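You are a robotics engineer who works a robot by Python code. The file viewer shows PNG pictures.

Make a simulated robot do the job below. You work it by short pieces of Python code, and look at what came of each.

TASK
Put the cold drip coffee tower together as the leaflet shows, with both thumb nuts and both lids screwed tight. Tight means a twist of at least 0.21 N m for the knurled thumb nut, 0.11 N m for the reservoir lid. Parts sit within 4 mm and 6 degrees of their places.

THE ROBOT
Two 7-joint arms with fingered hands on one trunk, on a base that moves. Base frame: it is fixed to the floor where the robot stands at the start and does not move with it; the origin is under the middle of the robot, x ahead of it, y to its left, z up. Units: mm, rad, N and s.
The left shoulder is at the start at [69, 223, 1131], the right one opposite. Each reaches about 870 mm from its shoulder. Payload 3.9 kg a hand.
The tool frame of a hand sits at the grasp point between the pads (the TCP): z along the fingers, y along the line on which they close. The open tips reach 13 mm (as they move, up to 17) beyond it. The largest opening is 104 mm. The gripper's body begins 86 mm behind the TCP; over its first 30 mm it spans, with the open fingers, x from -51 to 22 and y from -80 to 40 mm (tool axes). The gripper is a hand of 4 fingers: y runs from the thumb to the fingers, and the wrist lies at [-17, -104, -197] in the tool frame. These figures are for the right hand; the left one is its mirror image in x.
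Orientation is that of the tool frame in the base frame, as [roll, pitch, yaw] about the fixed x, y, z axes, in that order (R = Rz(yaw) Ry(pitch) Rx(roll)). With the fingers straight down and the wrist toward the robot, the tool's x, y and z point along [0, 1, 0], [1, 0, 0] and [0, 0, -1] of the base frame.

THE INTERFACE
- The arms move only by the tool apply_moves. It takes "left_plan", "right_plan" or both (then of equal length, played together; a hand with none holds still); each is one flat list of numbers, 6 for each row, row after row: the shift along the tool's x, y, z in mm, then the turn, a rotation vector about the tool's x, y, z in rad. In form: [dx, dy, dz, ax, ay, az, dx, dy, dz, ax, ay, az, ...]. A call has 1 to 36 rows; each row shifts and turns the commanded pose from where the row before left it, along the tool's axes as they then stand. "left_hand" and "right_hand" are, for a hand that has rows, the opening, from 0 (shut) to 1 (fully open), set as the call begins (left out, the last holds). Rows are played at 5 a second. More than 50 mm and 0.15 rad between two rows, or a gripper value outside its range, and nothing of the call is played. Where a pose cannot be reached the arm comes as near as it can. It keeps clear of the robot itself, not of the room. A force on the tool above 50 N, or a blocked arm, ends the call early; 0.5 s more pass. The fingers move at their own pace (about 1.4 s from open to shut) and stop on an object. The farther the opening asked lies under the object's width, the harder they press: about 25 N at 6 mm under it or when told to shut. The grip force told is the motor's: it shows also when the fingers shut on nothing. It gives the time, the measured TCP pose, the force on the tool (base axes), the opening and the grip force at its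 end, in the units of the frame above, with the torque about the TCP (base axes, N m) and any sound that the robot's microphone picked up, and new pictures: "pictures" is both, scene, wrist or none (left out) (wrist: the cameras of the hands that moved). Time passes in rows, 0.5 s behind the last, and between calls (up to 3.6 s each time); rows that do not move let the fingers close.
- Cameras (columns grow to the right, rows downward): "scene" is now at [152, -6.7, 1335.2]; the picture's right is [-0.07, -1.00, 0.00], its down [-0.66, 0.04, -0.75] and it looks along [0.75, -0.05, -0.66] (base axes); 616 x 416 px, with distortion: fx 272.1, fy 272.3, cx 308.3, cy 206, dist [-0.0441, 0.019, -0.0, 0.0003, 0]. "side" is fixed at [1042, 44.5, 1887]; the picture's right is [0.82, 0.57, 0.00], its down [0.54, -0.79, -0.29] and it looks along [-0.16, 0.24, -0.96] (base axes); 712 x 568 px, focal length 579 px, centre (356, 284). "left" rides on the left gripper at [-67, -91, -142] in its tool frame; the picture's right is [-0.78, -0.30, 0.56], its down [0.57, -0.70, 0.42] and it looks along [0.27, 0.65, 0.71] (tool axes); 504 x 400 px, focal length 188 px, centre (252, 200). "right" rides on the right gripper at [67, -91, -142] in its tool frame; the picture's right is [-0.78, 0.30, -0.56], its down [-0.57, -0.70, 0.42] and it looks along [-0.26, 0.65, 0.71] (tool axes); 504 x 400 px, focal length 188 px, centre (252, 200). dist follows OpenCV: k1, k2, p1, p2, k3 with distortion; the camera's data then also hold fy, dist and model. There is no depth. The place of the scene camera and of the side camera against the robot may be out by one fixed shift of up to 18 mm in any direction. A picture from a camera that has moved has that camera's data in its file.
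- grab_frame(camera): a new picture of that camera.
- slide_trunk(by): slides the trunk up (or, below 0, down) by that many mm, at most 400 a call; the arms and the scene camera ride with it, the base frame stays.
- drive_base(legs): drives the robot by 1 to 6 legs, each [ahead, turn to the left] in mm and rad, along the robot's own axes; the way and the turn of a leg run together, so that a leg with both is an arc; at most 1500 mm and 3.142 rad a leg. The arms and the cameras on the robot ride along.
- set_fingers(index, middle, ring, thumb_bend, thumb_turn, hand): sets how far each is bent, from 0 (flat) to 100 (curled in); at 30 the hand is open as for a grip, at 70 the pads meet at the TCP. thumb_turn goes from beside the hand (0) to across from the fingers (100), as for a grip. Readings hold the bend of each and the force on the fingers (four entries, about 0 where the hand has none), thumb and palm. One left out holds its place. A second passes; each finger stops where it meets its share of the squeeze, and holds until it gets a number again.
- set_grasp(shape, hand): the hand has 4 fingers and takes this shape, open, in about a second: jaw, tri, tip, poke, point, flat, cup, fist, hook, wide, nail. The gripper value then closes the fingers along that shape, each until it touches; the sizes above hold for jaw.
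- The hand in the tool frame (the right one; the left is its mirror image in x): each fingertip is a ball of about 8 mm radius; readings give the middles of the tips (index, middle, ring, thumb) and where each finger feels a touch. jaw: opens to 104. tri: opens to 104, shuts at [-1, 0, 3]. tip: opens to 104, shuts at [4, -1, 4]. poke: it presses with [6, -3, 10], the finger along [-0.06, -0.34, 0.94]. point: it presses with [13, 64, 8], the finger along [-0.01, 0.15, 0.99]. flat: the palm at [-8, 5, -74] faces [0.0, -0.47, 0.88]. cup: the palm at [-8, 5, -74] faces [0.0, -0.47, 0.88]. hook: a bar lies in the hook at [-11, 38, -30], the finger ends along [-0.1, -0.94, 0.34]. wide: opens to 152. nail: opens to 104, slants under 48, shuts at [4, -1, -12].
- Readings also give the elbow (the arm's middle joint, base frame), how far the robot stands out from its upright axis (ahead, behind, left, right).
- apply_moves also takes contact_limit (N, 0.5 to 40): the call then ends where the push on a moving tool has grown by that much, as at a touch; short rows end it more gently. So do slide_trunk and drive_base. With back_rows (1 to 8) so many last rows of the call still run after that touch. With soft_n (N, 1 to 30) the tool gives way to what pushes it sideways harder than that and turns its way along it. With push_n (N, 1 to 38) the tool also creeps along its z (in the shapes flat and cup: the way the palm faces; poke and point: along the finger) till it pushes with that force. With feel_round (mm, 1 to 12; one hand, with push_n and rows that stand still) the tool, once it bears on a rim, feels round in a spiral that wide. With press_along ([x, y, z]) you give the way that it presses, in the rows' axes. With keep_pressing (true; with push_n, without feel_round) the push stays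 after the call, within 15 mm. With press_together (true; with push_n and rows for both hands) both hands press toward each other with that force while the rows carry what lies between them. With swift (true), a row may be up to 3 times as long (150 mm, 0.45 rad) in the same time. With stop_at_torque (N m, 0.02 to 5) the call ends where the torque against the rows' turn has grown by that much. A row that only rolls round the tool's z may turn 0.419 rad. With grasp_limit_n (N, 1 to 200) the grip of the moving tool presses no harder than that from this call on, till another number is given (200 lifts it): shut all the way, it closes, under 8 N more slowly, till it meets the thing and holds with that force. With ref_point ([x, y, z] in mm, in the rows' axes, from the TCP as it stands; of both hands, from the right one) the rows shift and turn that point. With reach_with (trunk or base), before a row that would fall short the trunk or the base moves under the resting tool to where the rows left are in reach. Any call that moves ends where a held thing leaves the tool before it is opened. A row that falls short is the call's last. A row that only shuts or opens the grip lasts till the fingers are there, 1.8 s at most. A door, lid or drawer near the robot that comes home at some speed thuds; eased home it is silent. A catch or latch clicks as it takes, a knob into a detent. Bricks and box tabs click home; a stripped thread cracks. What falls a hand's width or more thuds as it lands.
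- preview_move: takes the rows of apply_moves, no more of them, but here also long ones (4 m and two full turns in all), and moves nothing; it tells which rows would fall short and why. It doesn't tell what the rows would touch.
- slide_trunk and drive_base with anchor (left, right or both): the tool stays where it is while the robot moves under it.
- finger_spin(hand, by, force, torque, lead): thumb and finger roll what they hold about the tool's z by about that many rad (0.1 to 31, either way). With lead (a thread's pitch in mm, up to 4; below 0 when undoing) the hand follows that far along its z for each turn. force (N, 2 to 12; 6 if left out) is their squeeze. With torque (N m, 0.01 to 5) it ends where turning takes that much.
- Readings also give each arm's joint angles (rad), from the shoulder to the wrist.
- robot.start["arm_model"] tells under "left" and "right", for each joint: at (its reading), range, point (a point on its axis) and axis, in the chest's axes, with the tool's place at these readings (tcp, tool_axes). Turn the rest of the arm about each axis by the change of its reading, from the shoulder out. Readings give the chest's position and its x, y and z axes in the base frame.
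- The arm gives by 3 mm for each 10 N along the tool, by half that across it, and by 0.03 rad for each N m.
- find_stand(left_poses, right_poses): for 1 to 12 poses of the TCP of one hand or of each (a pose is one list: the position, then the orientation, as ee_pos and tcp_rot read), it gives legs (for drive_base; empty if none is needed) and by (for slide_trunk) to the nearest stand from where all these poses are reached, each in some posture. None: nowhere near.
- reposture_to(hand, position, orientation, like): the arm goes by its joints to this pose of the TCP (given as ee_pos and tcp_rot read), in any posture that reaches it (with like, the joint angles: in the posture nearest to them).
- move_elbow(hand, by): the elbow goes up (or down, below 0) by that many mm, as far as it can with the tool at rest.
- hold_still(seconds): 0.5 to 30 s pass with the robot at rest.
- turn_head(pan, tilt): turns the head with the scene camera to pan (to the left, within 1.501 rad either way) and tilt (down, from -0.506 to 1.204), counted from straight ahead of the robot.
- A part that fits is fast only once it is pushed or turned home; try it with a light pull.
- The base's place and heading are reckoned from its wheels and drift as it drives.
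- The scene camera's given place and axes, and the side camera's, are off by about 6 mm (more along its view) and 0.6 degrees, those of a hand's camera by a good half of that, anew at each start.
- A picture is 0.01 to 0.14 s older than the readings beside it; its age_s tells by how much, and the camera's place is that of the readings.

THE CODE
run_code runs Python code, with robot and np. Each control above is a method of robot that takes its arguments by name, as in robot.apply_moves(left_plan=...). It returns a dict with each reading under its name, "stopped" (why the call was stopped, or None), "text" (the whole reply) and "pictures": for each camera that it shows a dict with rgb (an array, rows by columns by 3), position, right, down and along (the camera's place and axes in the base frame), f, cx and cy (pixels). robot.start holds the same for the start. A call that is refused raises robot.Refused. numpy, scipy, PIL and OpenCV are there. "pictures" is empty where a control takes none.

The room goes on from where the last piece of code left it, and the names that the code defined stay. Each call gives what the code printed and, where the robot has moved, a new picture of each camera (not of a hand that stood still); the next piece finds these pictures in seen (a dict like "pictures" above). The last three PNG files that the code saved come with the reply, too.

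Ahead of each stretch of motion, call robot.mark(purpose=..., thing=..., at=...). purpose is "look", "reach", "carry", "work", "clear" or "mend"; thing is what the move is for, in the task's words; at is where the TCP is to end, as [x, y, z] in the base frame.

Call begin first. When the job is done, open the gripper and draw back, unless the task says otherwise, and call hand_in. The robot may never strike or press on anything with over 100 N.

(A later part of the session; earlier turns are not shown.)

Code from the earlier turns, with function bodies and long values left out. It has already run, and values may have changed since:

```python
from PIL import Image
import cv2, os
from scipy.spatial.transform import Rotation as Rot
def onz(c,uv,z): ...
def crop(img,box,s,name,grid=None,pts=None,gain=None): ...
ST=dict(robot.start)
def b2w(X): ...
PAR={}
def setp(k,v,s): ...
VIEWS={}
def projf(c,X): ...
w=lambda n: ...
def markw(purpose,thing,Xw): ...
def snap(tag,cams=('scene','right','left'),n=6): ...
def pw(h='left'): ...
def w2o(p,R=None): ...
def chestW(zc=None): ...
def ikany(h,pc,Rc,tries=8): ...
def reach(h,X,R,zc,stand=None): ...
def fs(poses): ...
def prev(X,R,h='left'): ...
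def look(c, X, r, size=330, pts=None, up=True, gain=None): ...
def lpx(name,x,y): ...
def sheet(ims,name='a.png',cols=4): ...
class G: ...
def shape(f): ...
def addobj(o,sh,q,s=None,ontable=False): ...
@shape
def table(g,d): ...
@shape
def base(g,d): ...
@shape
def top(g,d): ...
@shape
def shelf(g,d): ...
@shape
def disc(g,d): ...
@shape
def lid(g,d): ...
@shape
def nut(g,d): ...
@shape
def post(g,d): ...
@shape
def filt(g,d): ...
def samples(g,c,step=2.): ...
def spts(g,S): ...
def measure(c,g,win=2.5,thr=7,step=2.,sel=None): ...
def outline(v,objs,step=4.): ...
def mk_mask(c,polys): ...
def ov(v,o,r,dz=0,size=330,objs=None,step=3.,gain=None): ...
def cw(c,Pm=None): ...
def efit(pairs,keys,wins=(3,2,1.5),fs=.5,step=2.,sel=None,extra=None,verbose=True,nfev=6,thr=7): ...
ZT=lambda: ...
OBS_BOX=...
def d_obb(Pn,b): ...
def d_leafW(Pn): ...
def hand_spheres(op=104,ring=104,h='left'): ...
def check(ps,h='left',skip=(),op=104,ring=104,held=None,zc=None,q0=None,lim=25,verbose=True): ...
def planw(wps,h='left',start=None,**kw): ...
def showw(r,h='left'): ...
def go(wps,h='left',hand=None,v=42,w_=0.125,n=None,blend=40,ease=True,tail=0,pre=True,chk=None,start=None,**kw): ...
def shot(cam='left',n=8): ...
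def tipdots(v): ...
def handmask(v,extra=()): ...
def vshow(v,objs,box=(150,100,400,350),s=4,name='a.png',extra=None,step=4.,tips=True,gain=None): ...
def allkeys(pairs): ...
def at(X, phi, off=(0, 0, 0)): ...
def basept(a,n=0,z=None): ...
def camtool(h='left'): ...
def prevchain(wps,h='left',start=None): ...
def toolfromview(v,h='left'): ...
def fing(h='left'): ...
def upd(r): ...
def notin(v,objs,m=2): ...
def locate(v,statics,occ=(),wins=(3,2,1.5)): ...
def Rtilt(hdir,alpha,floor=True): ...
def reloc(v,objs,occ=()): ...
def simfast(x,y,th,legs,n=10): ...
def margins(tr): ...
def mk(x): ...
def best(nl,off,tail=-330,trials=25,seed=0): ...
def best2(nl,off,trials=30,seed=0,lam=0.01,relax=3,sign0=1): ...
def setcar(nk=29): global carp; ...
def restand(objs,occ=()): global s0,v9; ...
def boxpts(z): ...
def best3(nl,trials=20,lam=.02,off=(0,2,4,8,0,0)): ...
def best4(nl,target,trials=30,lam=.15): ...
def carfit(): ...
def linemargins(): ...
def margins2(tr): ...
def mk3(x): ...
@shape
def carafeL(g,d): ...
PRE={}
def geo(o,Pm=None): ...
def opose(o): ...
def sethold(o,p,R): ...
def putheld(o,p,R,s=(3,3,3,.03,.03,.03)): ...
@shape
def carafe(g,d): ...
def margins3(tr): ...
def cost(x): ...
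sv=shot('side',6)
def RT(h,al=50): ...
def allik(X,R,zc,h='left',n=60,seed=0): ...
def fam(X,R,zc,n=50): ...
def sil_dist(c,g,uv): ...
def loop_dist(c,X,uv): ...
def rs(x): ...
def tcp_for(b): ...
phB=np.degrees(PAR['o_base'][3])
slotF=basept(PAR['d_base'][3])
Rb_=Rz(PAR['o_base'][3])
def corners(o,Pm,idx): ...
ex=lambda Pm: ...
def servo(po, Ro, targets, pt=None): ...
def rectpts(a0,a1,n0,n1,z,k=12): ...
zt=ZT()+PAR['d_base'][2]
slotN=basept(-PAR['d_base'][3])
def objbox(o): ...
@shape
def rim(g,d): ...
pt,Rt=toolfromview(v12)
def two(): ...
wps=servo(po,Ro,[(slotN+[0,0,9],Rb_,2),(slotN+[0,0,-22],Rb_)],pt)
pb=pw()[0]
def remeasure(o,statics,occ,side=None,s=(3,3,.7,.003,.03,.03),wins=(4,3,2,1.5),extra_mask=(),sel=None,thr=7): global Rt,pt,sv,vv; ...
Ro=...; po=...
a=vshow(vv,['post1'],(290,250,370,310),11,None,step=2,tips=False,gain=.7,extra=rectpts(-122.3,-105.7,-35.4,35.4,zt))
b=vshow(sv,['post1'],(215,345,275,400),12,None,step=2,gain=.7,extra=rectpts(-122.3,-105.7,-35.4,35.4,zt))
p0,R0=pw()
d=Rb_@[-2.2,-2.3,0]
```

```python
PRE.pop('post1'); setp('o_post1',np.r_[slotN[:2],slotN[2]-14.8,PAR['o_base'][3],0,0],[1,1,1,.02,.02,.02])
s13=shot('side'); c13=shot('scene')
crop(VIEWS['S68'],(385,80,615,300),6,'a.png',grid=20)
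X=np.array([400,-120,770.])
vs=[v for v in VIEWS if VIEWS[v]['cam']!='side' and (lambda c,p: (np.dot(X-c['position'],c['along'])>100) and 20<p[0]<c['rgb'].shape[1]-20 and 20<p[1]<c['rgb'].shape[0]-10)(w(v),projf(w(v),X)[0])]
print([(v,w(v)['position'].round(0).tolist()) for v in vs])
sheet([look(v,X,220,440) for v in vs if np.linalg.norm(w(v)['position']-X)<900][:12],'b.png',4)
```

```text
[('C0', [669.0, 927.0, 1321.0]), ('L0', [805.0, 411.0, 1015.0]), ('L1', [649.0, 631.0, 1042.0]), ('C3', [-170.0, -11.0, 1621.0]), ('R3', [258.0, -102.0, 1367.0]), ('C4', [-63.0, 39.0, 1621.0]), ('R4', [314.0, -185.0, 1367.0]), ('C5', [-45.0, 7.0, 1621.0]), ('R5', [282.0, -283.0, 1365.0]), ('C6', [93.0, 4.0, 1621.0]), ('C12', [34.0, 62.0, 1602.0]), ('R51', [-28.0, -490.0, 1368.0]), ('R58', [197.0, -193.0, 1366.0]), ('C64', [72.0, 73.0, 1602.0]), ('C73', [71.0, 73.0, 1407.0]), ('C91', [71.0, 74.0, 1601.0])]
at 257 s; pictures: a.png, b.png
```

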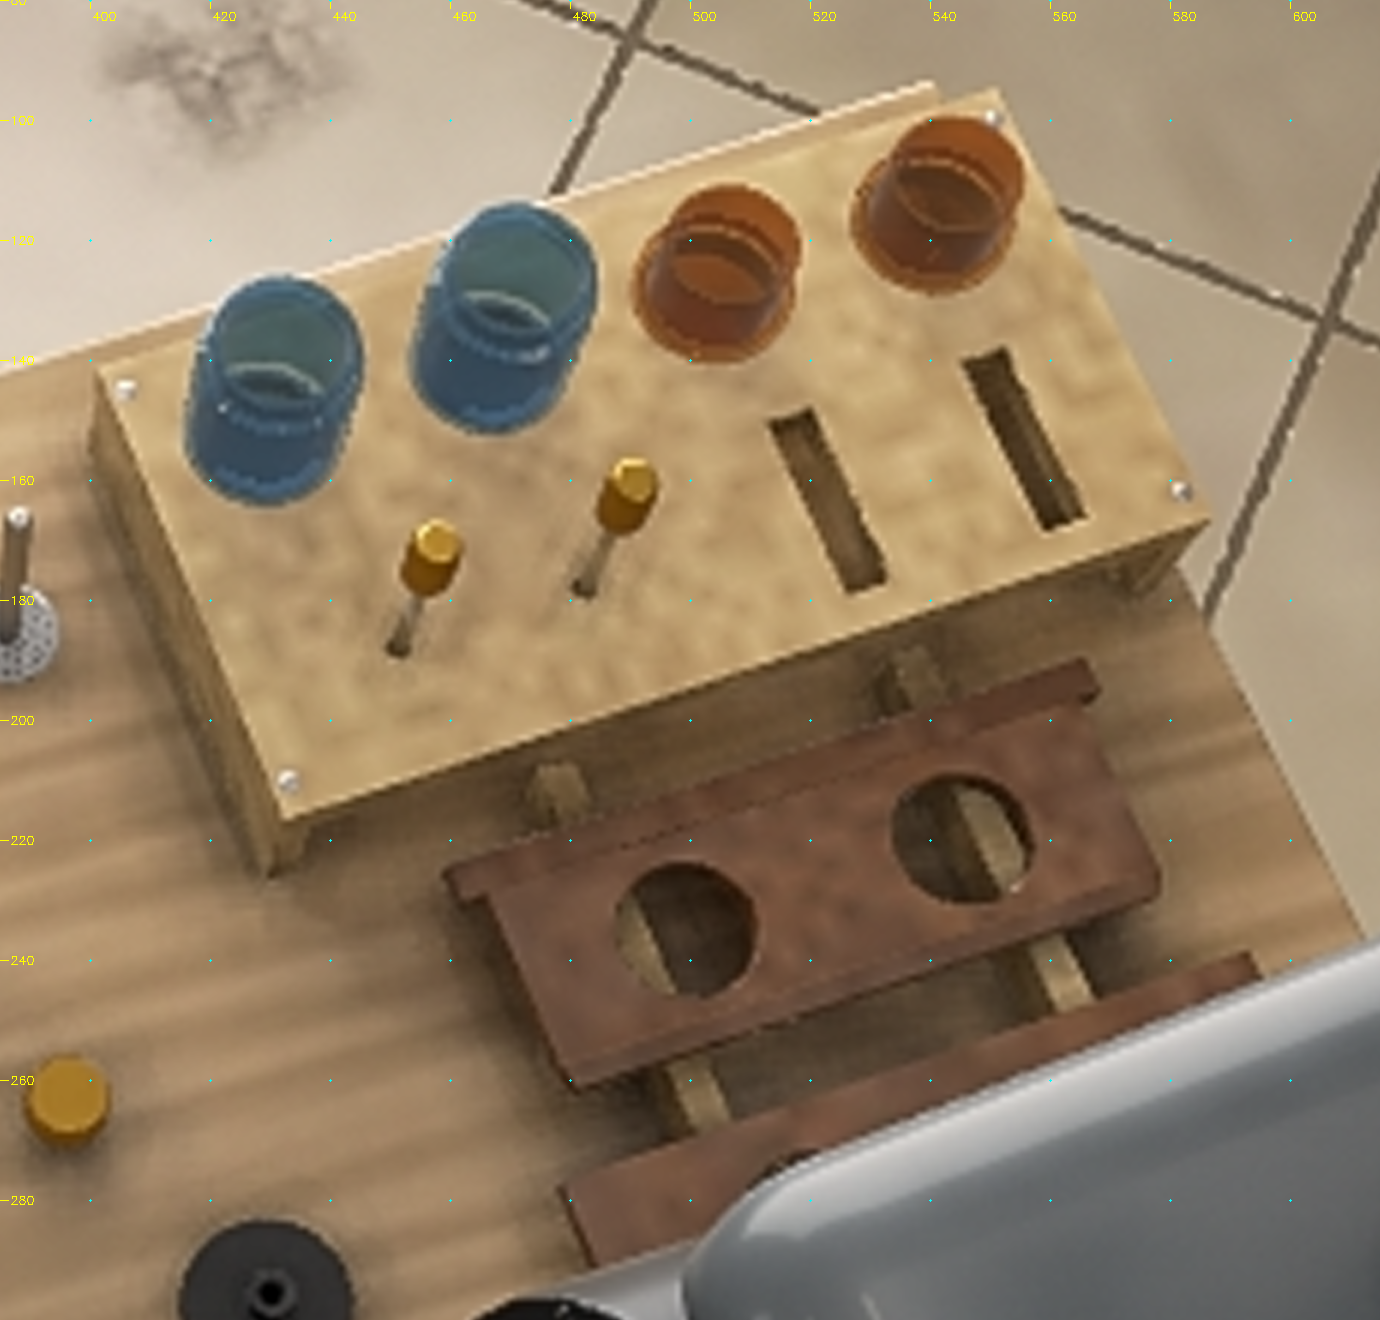

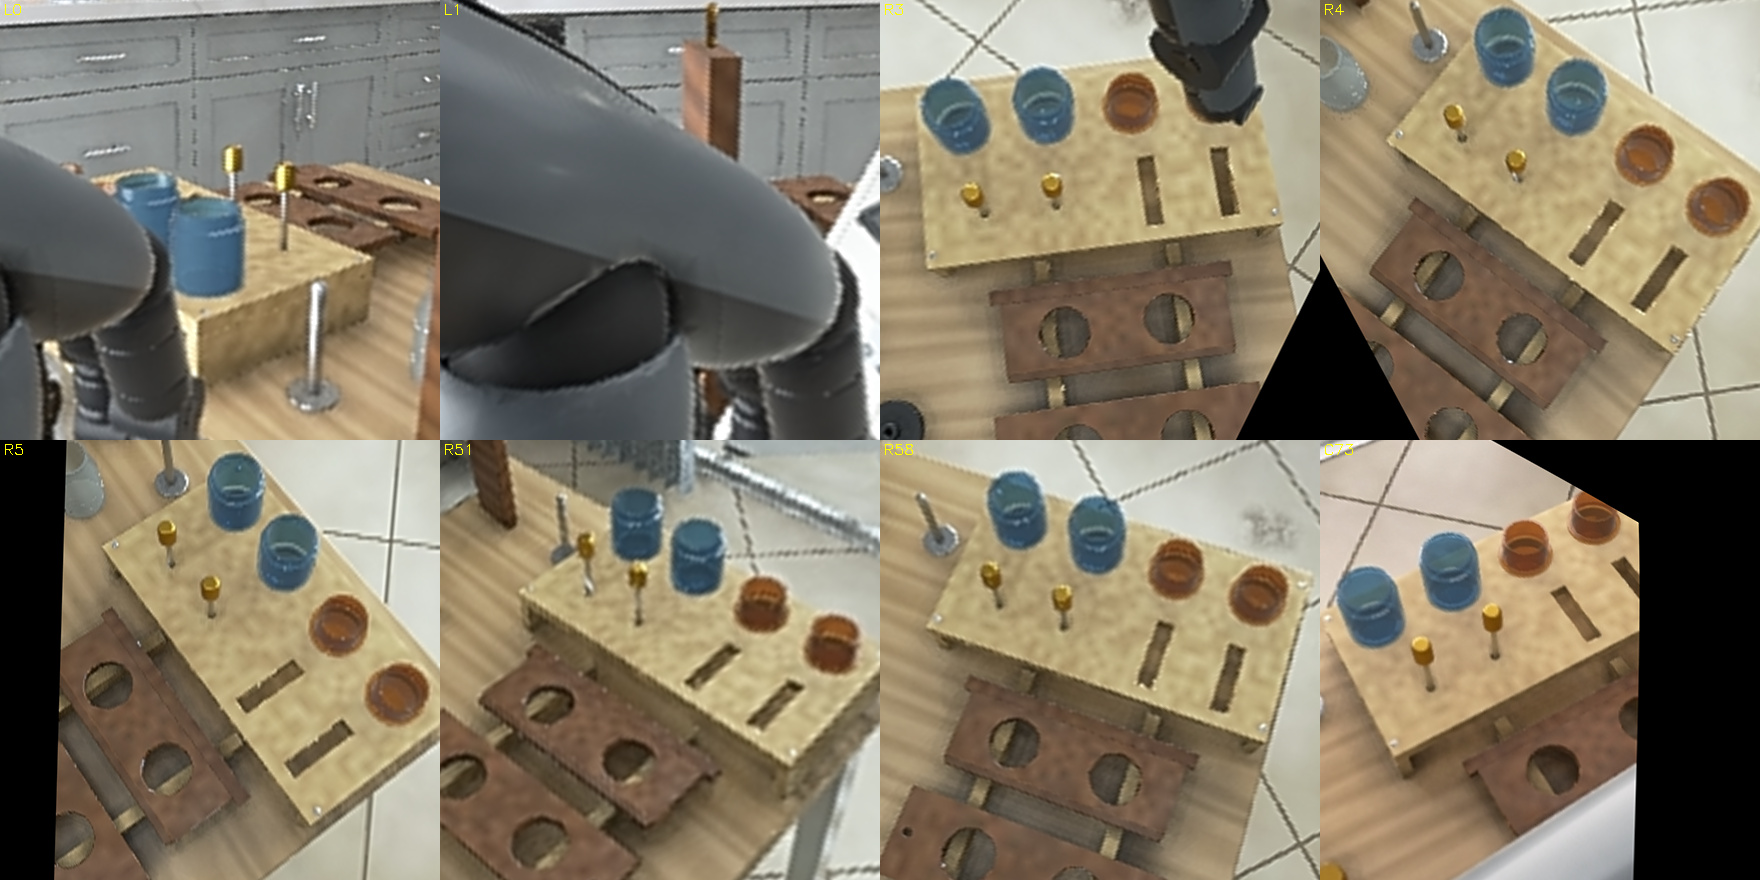

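```python
@shape
def rack(g,d): t=g.rect(-d[0]/2,d[0]/2,-d[1]/2,d[1]/2,0); g.part(t,g.rect(-d[0]/2,d[0]/2,-d[1]/2,d[1]/2,-d[2])); g.loop(t)
S_='S68'; cs=[np.array(p)/6+[385,80] for p in ((95,365),(997,88),(1210,520),(285,820))]
for z in (776,783,790):
    C=np.array([onz(w(S_),u,z) for u in cs]); print(z,C.round(0).tolist())
C=np.array([onz(w(S_),u,783) for u in cs])
setp('d_rack',[np.linalg.norm(C[0]-C[3]),np.linalg.norm(C[0]-C[1]),1],[10,10,3]); addobj('rack','rack',np.r_[C.mean(0),0],[10,10,10,.05])
rv=['S68','R3','R4','R5','C73','C64','C6','C5']
st=efit([(v,'rack') for v in rv],['o_rack','d_rack'],wins=(4,2.5,1.5),fs=.4); print(st)
sheet([look(v,[460,-120,783],230,600,pts=outline(v,['rack'],8)[0]) for v in ['S68','R3','R5','C73','L76','R4']],'a.png',3)
```

```text
776 [[558.0, 52.0, 776.0], [559.0, -301.0, 776.0], [373.0, -299.0, 776.0], [372.0, 51.0, 776.0]]
783 [[555.0, 54.0, 783.0], [555.0, -297.0, 783.0], [371.0, -295.0, 783.0], [370.0, 53.0, 783.0]]
790 [[551.0, 56.0, 790.0], [551.0, -292.0, 790.0], [368.0, -291.0, 790.0], [367.0, 55.0, 790.0]]
  o_rack [ 467.04  -122.458  781.33     0.003]
  d_rack [191.94 349.49  -0.46]
{('S68', 'rack'): (355, 0.13), ('R3', 'rack'): (236, 0.07), ('R4', 'rack'): (268, 0.2), ('R5', 'rack'): (279, 0.13), ('C73', 'rack'): (315, 1.04), ('C64', 'rack'): (278, 0.59), ('C6', 'rack'): (232, 0.19), ('C5', 'rack'): (208, 0.24)}
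at 257 s; pictures: a.png
```

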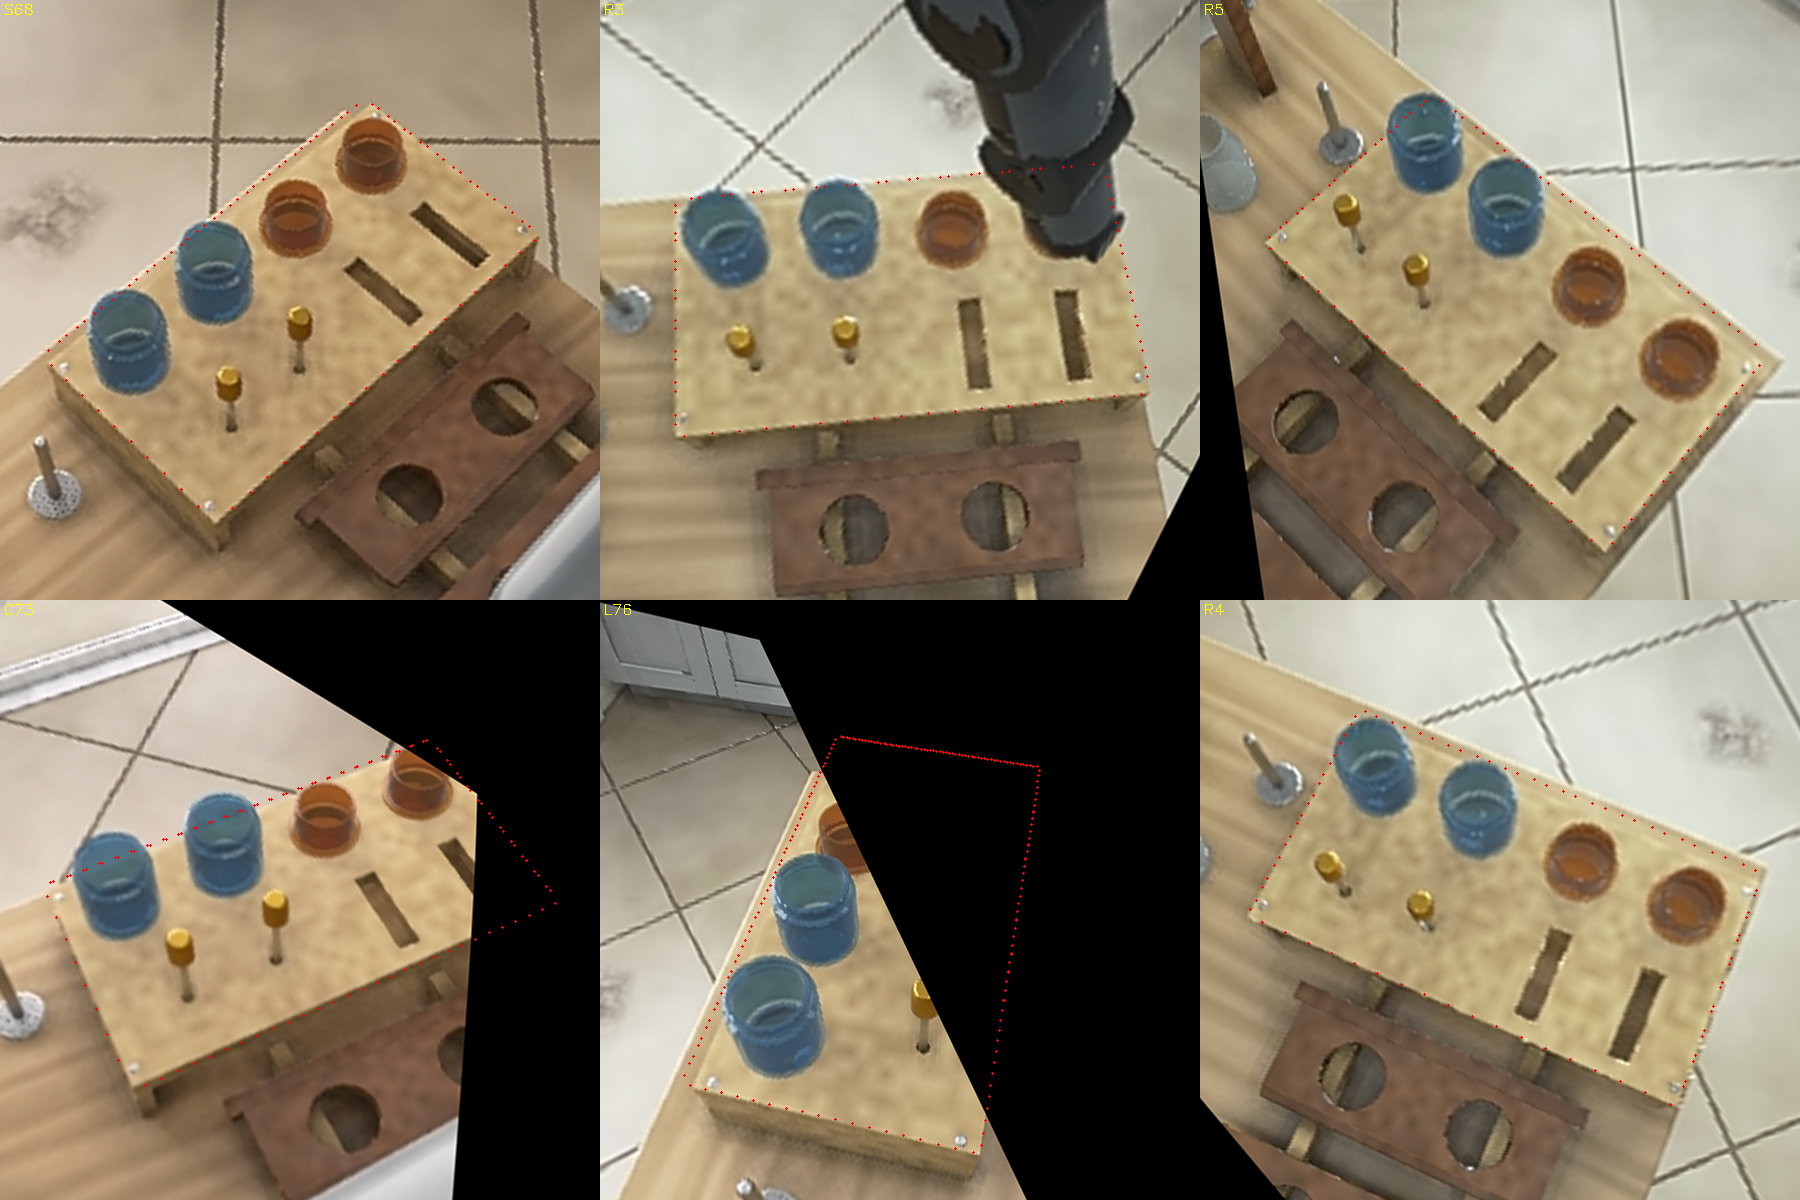

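```python
PAR['d_rack'][:]=[184,349.5,8]; PAR['o_rack'][0]=463; OBS_BOX.pop('rack')
def toolplane(v,h,x,yr=(-90,95),zr=(-100,25),s=5):
    c=w(v); p,R=toolfromview(v,h); Y,Z=np.meshgrid(np.arange(*yr,1/s),np.arange(*zr,1/s))
    Pn=np.column_stack([np.full(Y.size,x),Y.ravel(),Z.ravel()])@R.T+p; uv=projf(c,Pn).astype(np.float32)
    im=np.clip(cv2.remap((255*(np.clip(c['rgb'],0,255)/255)**.6).astype(np.float32),uv[:,0].reshape(Y.shape),uv[:,1].reshape(Y.shape),cv2.INTER_CUBIC),0,255).astype(np.uint8)
    for y in range(-80,95,20):
        cv2.putText(im,str(y),(int((y-yr[0])*s),12),0,.45,(255,255,0),1)
        for z in range(-100,25,10): cv2.circle(im,(int((y-yr[0])*s),int((z-zr[0])*s)),1,(255,0,0),-1); cv2.circle(im,(int((y+10-yr[0])*s),int((z-zr[0])*s)),1,(255,0,0),-1)
    for z in range(-80,25,20): cv2.putText(im,str(z),(2,int((z-zr[0])*s)),0,.45,(255,255,0),1)
    return im
rv_=shot('right',8); print(ST['right_fingertips'],ST['right_shape'])
sheet([toolplane(rv_,'right',21),toolplane('L76','left',-18),toolplane(rv_,'right',10),toolplane('L76','left',-10)],'a.png',2)
```

```text
[[12.5, 58.7, 3.1], [-11.3, 60.0, 3.9], [-34.8, 59.8, -0.7], [0.8, -59.9, 1.0]] jaw
at 257 s; pictures: a.png
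```

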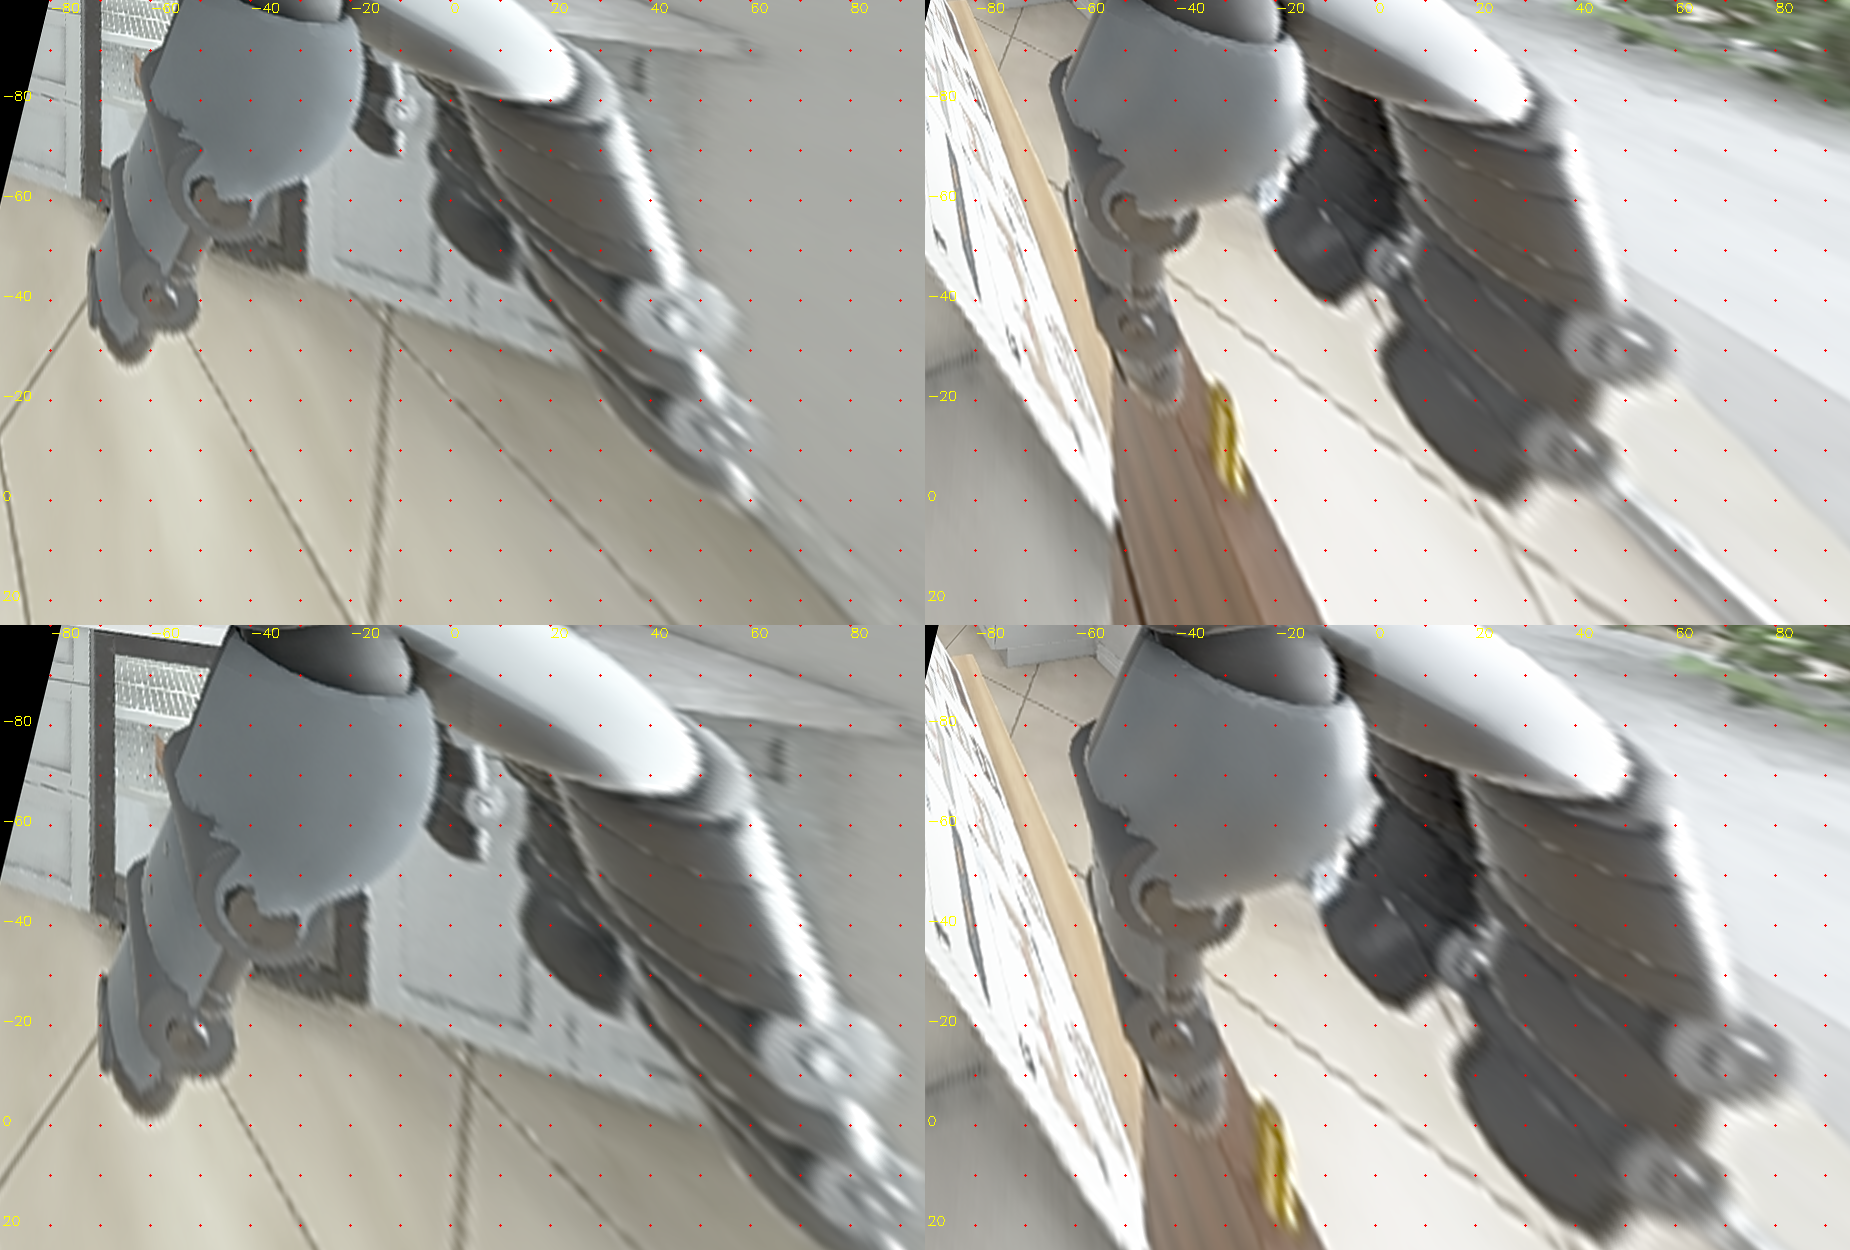

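```python
# groove of the far post from earlier views
def postpt(o,x,y,z): po,Ro=opose(o); return po+Ro@np.array([x,y,z],float)
def rectify(v,O,ex,ey,xr,yr,s=10,gain=.7,grid=5):
    c=w(v); A,B=np.meshgrid(np.arange(*xr,1/s),np.arange(yr[1],yr[0],-1/s)); Pn=O+A.reshape(-1,1)*ex+B.reshape(-1,1)*ey; uv=projf(c,Pn).astype(np.float32)
    im=np.clip(cv2.remap((255*(np.clip(c['rgb'],0,255)/255)**gain).astype(np.float32),uv[:,0].reshape(A.shape),uv[:,1].reshape(A.shape),cv2.INTER_CUBIC),0,255).astype(np.uint8)
    for y in range(int(np.ceil(yr[0]/grid)*grid),int(yr[1]),grid):
        cv2.putText(im,str(y),(2,int((yr[1]-y)*s)+4),0,.4,(255,255,0),1)
        for x in range(int(np.ceil(xr[0]/grid)*grid),int(xr[1]),grid): cv2.circle(im,(int((x-xr[0])*s),int((yr[1]-y)*s)),1,(0,255,255),-1)
    for x in range(int(np.ceil(xr[0]/grid/2)*grid*2),int(xr[1]),grid*2): cv2.putText(im,str(x),(int((x-xr[0])*s)-6,12),0,.4,(255,255,0),1)
    cv2.putText(im,v,(30,30),0,.5,(255,255,255),1); return im
v14=shot('left',12); handmask(v14); locate(v14,['base','f1'],occ=['car1','car2','post2','post1'])
print(efit([(v14,'post2'),(s13,'post2'),('L86','post2'),('L88','post2'),('S84','post2')],['o_post2'],wins=(2,1.5),fs=.4,sel={(v,'post2'):notin(v,['post1','car1']) for v in(v14,'L86','L88',s13,'S84')}))
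po,Ro=opose('post2'); print(Rb_.T@(po-slotF),(Rb_.T@Ro).round(3))
O=postpt('post2',7.54,0,0); O[2]=0
sheet([rectify(v,O+Ro[:,2]*0+(po-po)+np.r_[Ro[:2,2]*(-po[2]),0],Ro[:,1],Ro[:,2],(-45,45),(860,905),s=10) for v in (v14,'L86',s13,'L81')],'a.png',2)
qs=PAR['o_shelf']; gS=np.array([298.8,qs[1]-4,755.]); pI=basept(-4,-86,884)
p0,R0=pw()
for dz in (0,50,100):
    up=np.array([0,0,dz]); wps=[(p0+[0,0,85],R0,30),(np.array([290,250,1040.]),30,100),(gS+[0,0,110]+up,0,50),(gS+up,0,0),(gS+[0,0,110]+up,0,60),(np.array([280,250,990.])+up,-10,80),(basept(-60,-88,975)+up,phB-90,50),(pI+up,phB-90,0),(basept(-4,-4,884)+up,phB-90)]
    print(dz); prevchain(wps)
```

```text
view L93 [-0.781 -0.533 -0.109  0.001 -0.001 -0.002] {'base': (193, 0.2), 'f1': (53, 0.12)}
  o_post2 [261.923 702.959 729.648   4.44    0.003  -0.003]
{('L93', 'post2'): (110, 0.26), ('S90', 'post2'): (125, 0.16), ('L86', 'post2'): (94, 0.2), ('L88', 'post2'): (97, 0.18), ('S84', 'post2'): (124, 0.17)}
[ -0.105  -0.219 -14.119] [[-1.     0.003 -0.004]
 [-0.003 -1.     0.002]
 [-0.004  0.002  1.   ]]
0
preview: left hand would fall short: row 12 (row 12: the arm would meet the robot's body; short by 32.0 mm and 0.0 rad; another posture of the arm reaches the last pose; with reach_with the robot looks for a place from which the rows are in reach) (of 26)
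50
preview: every row is in reach (of 25)
100
preview: left hand would fall short: row 18, 19, 20, 21, 22, 23, 24, 25 (row 18: the arm would meet the robot's body; short by 62.0 mm and 0.035 rad; another posture of the arm reaches the last pose; with reach_with the robot looks for a place from which the rows are in reach) (of 25)
at 257 s; pictures: scene, side, a.png
```

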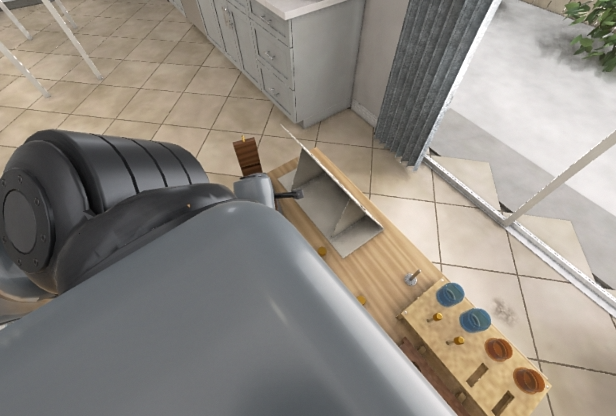

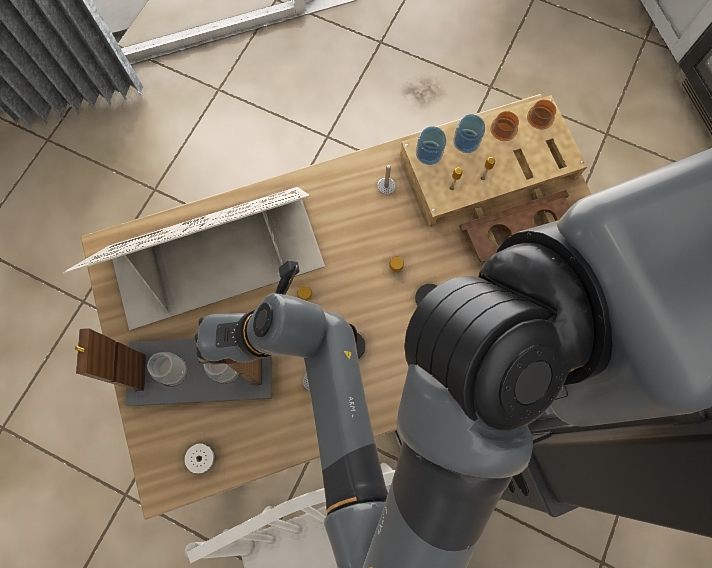

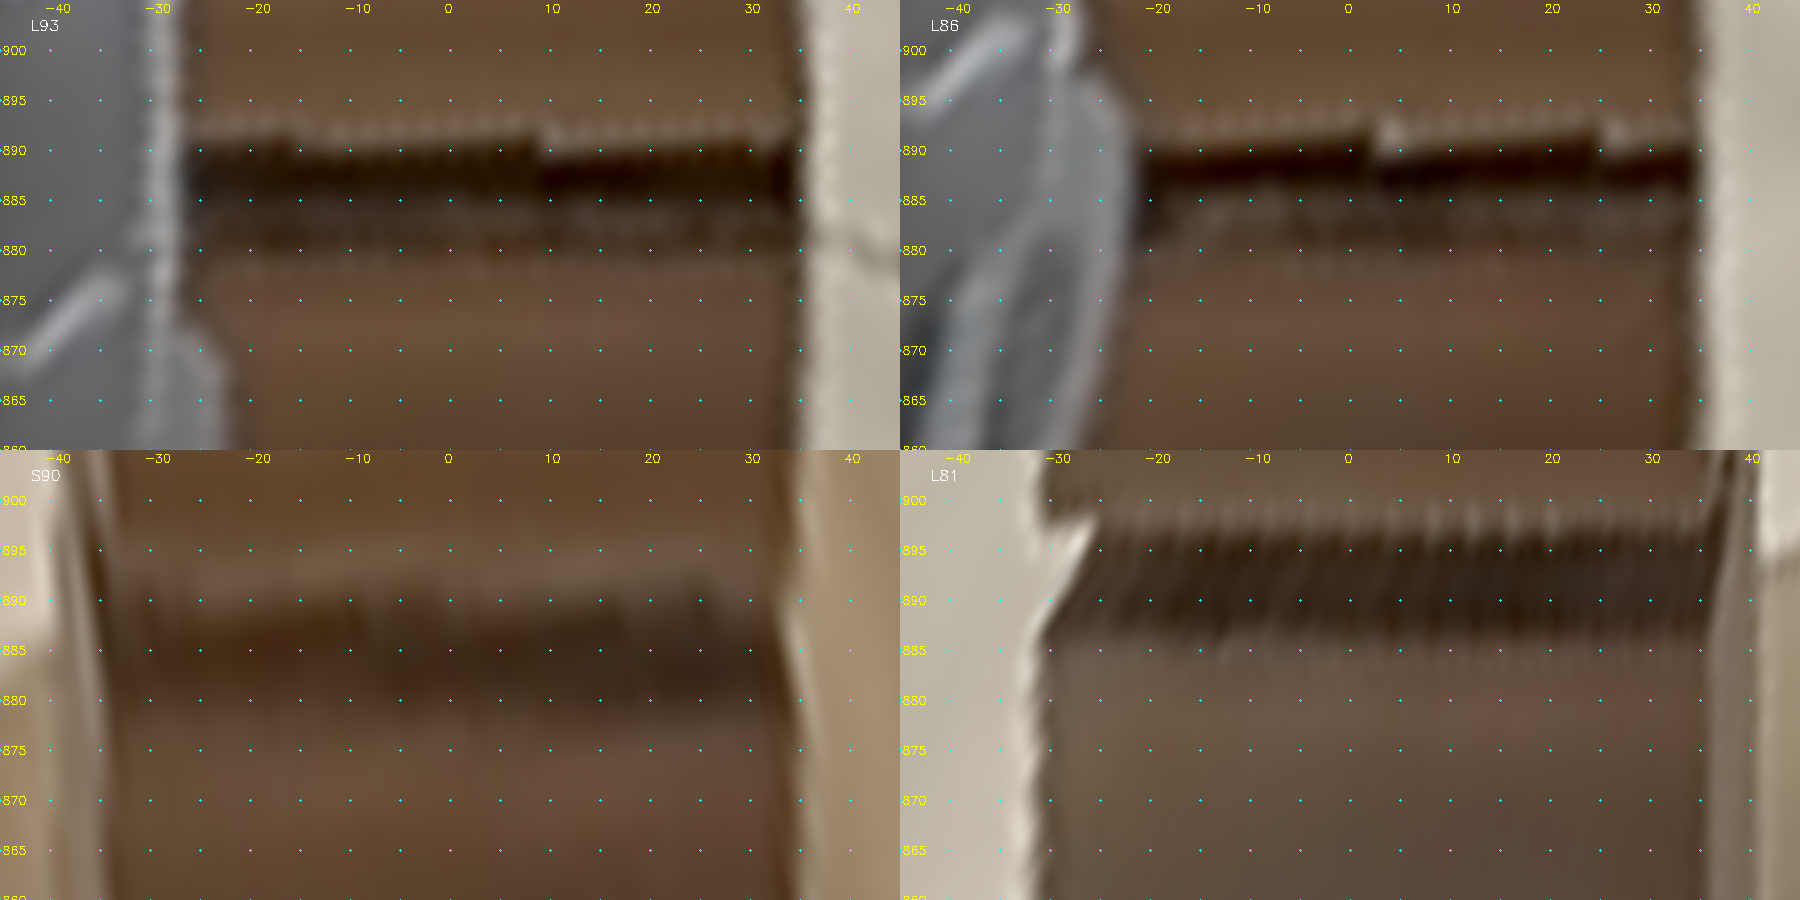

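```python
def go(wps,h='left',hand=None,v=42,w_=0.125,n=None,blend=40,ease=True,tail=0,head=0,pre=True,chk=None,start=None,dry=False,**kw):
    rows,ps=planw(wps,h,start=start,v=v,w=w_,n=n,blend=blend,ease=ease); rows=[0.]*6*head+rows+[0.]*6*tail
    if chk is not None: q=check(ps,h,**chk)
    if pre:
        t=robot.preview_move(**{h+'_plan':rows})['text']
        if not t.startswith('every row'): print('PREVIEW:',t.split('\n')[0]); raise RuntimeError('not in reach; nothing moved')
    if dry: return q
    if hand is not None: kw[h+'_hand']=float(hand)
    r=upd(robot.apply_moves(**{h+'_plan':rows},**kw)); showw(r,h); return r
p0,R0=pw(); gS=np.array([298.8,qs[1]-4,755.])
wps=[(p0+[0,0,80],R0,25),(np.array([295,230,1040.]),30,110),(gS+[0,0,150],0,40),(gS+[0,0,105],0)]
markw('reach','shelf',gS)
r=go(wps,hand=0.95,head=2,chk=dict(op=99,ring=99,lim=40))
v15=shot('left',12); handmask(v15); s15=shot('side')
vshow(v15,['shelf','top','rack'],(150,130,504,400),4.5,'a.png',step=6)
```

```text
rows 20 ikfail [] q [ 0.06 -0.06 -1.34  1.22 -0.63 -1.18  1.53] elbow [  57.  194. 1143.] near {('hand', 'post1'): (20, 3)}
t 267.1 l p [ 294.4 -130.4  859. ] phi -0.2 tilt [0.2 0.2] F [ 0.1  0.3 -0.1] T [0.   0.   0.03] w 92.7 gf 0.1 elb [  69.  198. 1144.] q [ 0.11 -0.04 -1.4   1.23 -0.58 -1.22  1.58] zc 1429.7
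at 271 s; pictures: scene, left, side, a.png
```

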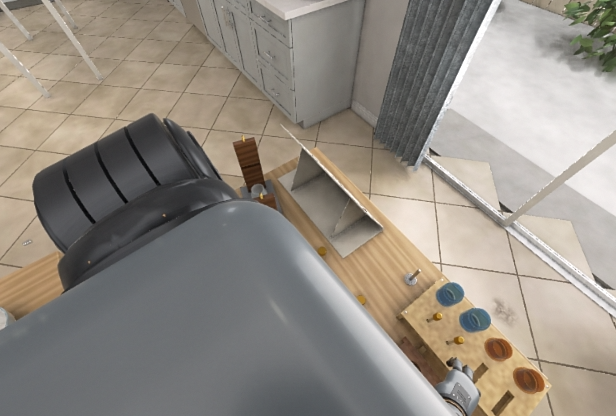

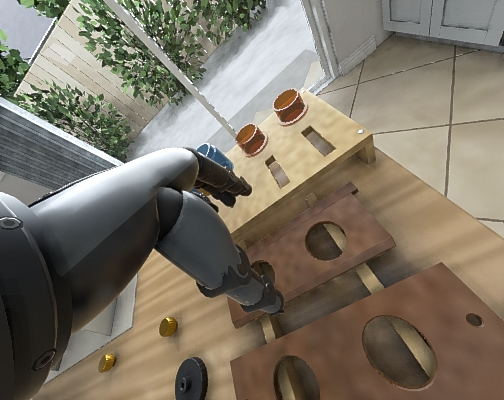

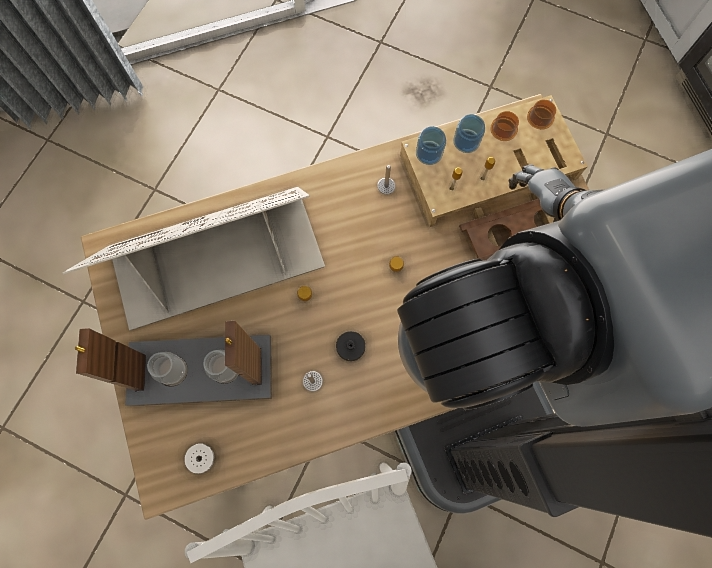

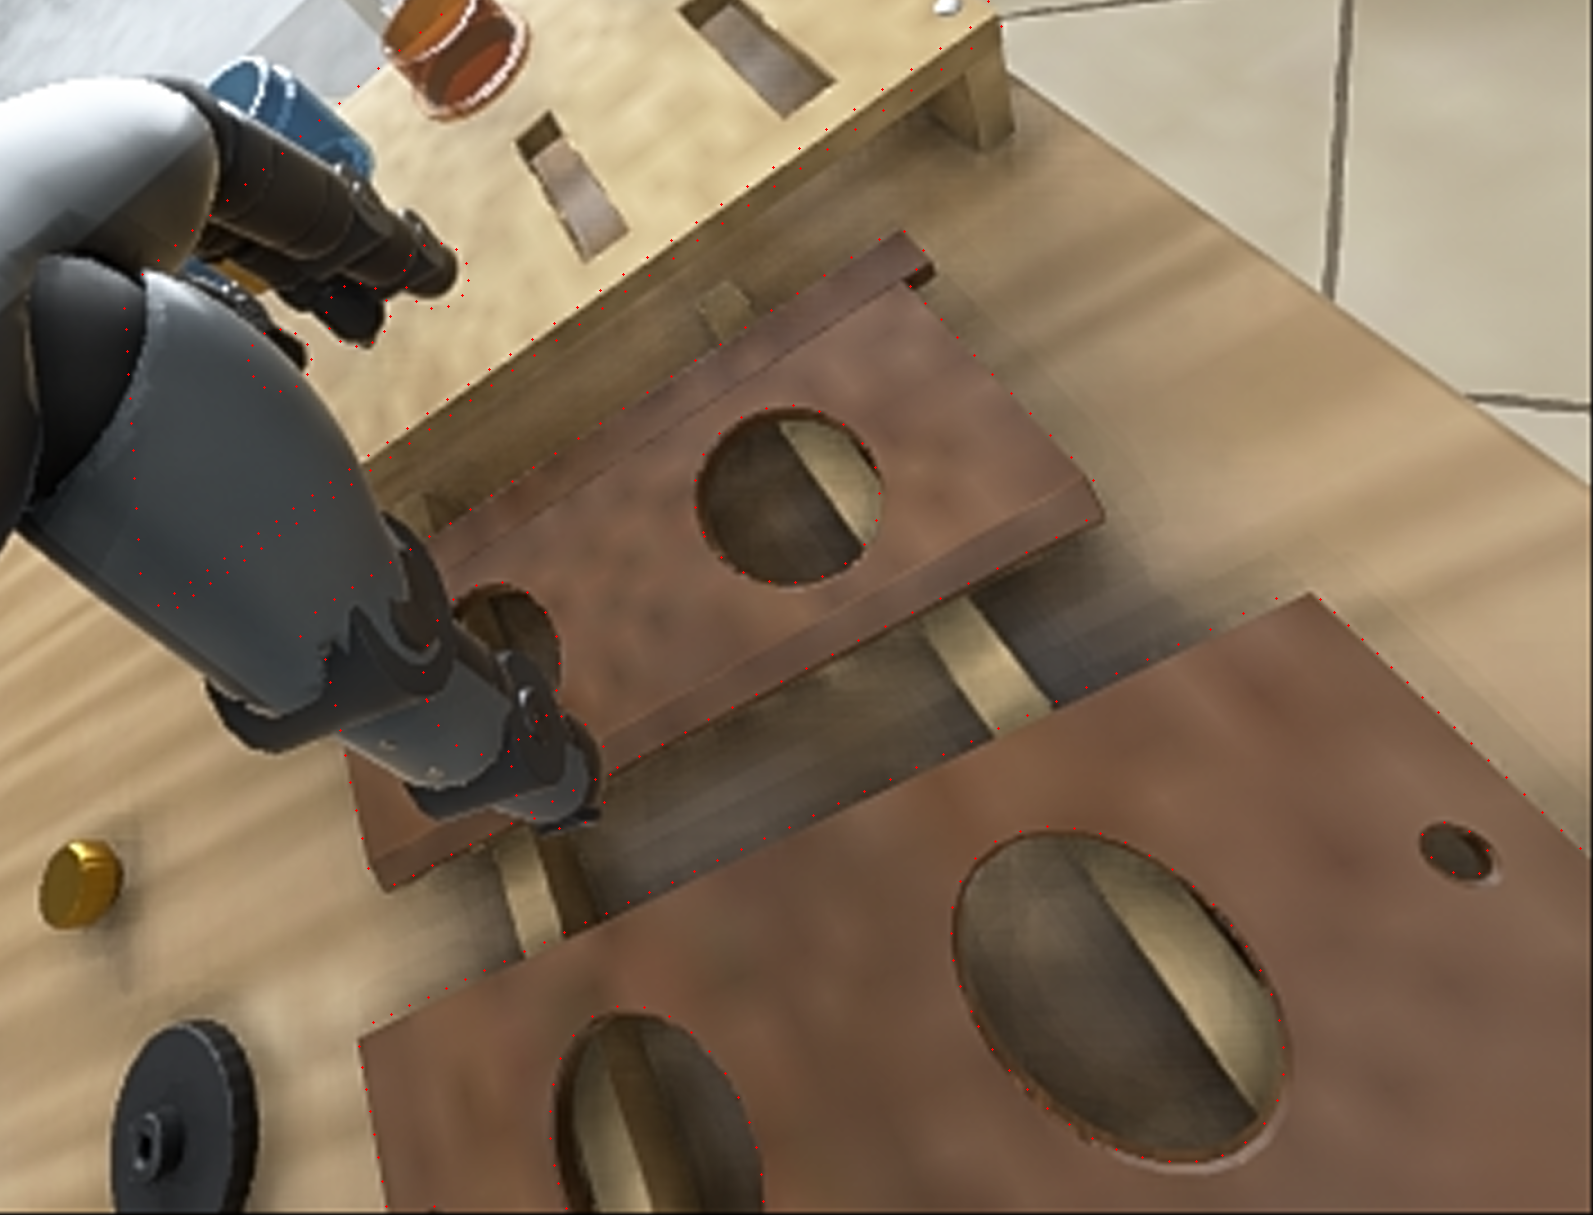

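```python
print(r['text'][-600:]); print(toolfromview(v15)[0],pw()[0])
handmask(v15,[[(200,275),(262,262),(288,290),(286,318),(236,316)]])
locate(v15,['nut2','lid2','top','shelf'],occ=[]); pt,Rt=toolfromview(v15); print(pt-pw()[0])
print(efit([(v15,'shelf'),(v15,'top'),('S68','shelf'),('R3','shelf'),('R4','shelf'),('R5','shelf'),('R3','top'),('R4','top'),('R5','top'),('S0','top'),('S0','shelf')],['o_shelf','o_top','d_shelf','d_top'],wins=(1.5,),fs=.4))
qs=PAR['o_shelf']; po,Ro=opose('shelf'); print(Ro.round(3))
ims=[]
for v in (v15,):
    ims.append(rectify(v,po+Ro@[0,-34.6,0],Ro[:,0],np.array([0,0,1.]),(-135,-95),(-22,14),s=20,gain=.5,grid=2))
    ims.append(rectify(v,po+Ro@[0,41.6,0],Ro[:,0],np.array([0,0,1.]),(-125,-85),(-22,14),s=20,gain=.5,grid=2))
    ims.append(rectify(v,po,Ro[:,0],Ro[:,1],(-130,-90),(20,56),s=20,gain=.5,grid=2))
    ims.append(rectify(v,po+Ro@[-51.8,-24.8,0],Ro[:,0],np.array([0,0,1.]),(-20,20),(-22,14),s=20,gain=.5,grid=2))
sheet(ims,'a.png',2)
crop(VIEWS[v15],(290,175,410,285),12,'b.png',gain=.5)
```

```text
0, 0.1, 0.0, 0.0, 0.1, 0.1]
right_fingertips: [[12.5, 58.7, 3.1], [-11.3, 60.0, 3.9], [-34.8, 59.8, -0.7], [0.8, -59.9, 1.0]]
right_joint angles: [0.056, 0.305, 0.728, 2.34, 0.468, -1.92, -0.112]
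right_elbow: [1361.3, 671.4, 1162.7]
left joints allow a turn about the tool's z of: [2.094, 0.0]
trunk travel left (down, up): [-882.0, 58.0]
robot x, y, heading: [1293.8, 330.4, 2.628]
stands out: [454.0, 244.0, 281.0, 559.0]
chest position: [1295.4, 331.2, 1429.7]
chest axes: [[-0.8696, 0.4938, 0.0002], [-0.4938, -0.8696, 0.0003], [0.0003, 0.0002, 1.0]]
head pan, tilt: [0.899, 1.0]
stops so far: 11
[ 295.844 -129.378  858.05 ] [ 294.36  -130.426  859.   ]
  view L94 [ 1.582  0.446  0.522 -0.002  0.004 -0.002] {'nut2': (31, 0.33), 'lid2': (46, 0.18), 'top': (373, 0.5), 'shelf': (218, 0.32)}
[ 2.632  0.998 -0.959]
  o_shelf [ 296.023 -123.311  756.898    1.574]
  o_top [ 184.089 -123.622  756.552    1.575]
  d_shelf [224.91  41.5  -34.4  243.77 -49.13  -0.71  51.86  24.85]
  d_top [255.92  84.22   2.86  51.88  25.06 113.91   4.16]
{('L94', 'shelf'): (219, 0.26), ('L94', 'top'): (370, 0.28), ('S68', 'shelf'): (216, 0.17), ('R3', 'shelf'): (222, 0.21), ('R4', 'shelf'): (242, 0.21), ('R5', 'shelf'): (226, 0.23), ('R3', 'top'): (307, 0.2), ('R4', 'top'): (216, 0.27), ('R5', 'top'): (197, 0.21), ('S0', 'top'): (326, 0.16), ('S0', 'shelf'): (215, 0.18)}
[[-0.004 -1.     0.   ]
 [ 1.    -0.004  0.   ]
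 [ 0.     0.     1.   ]]
at 271 s; pictures: a.png, b.png
```

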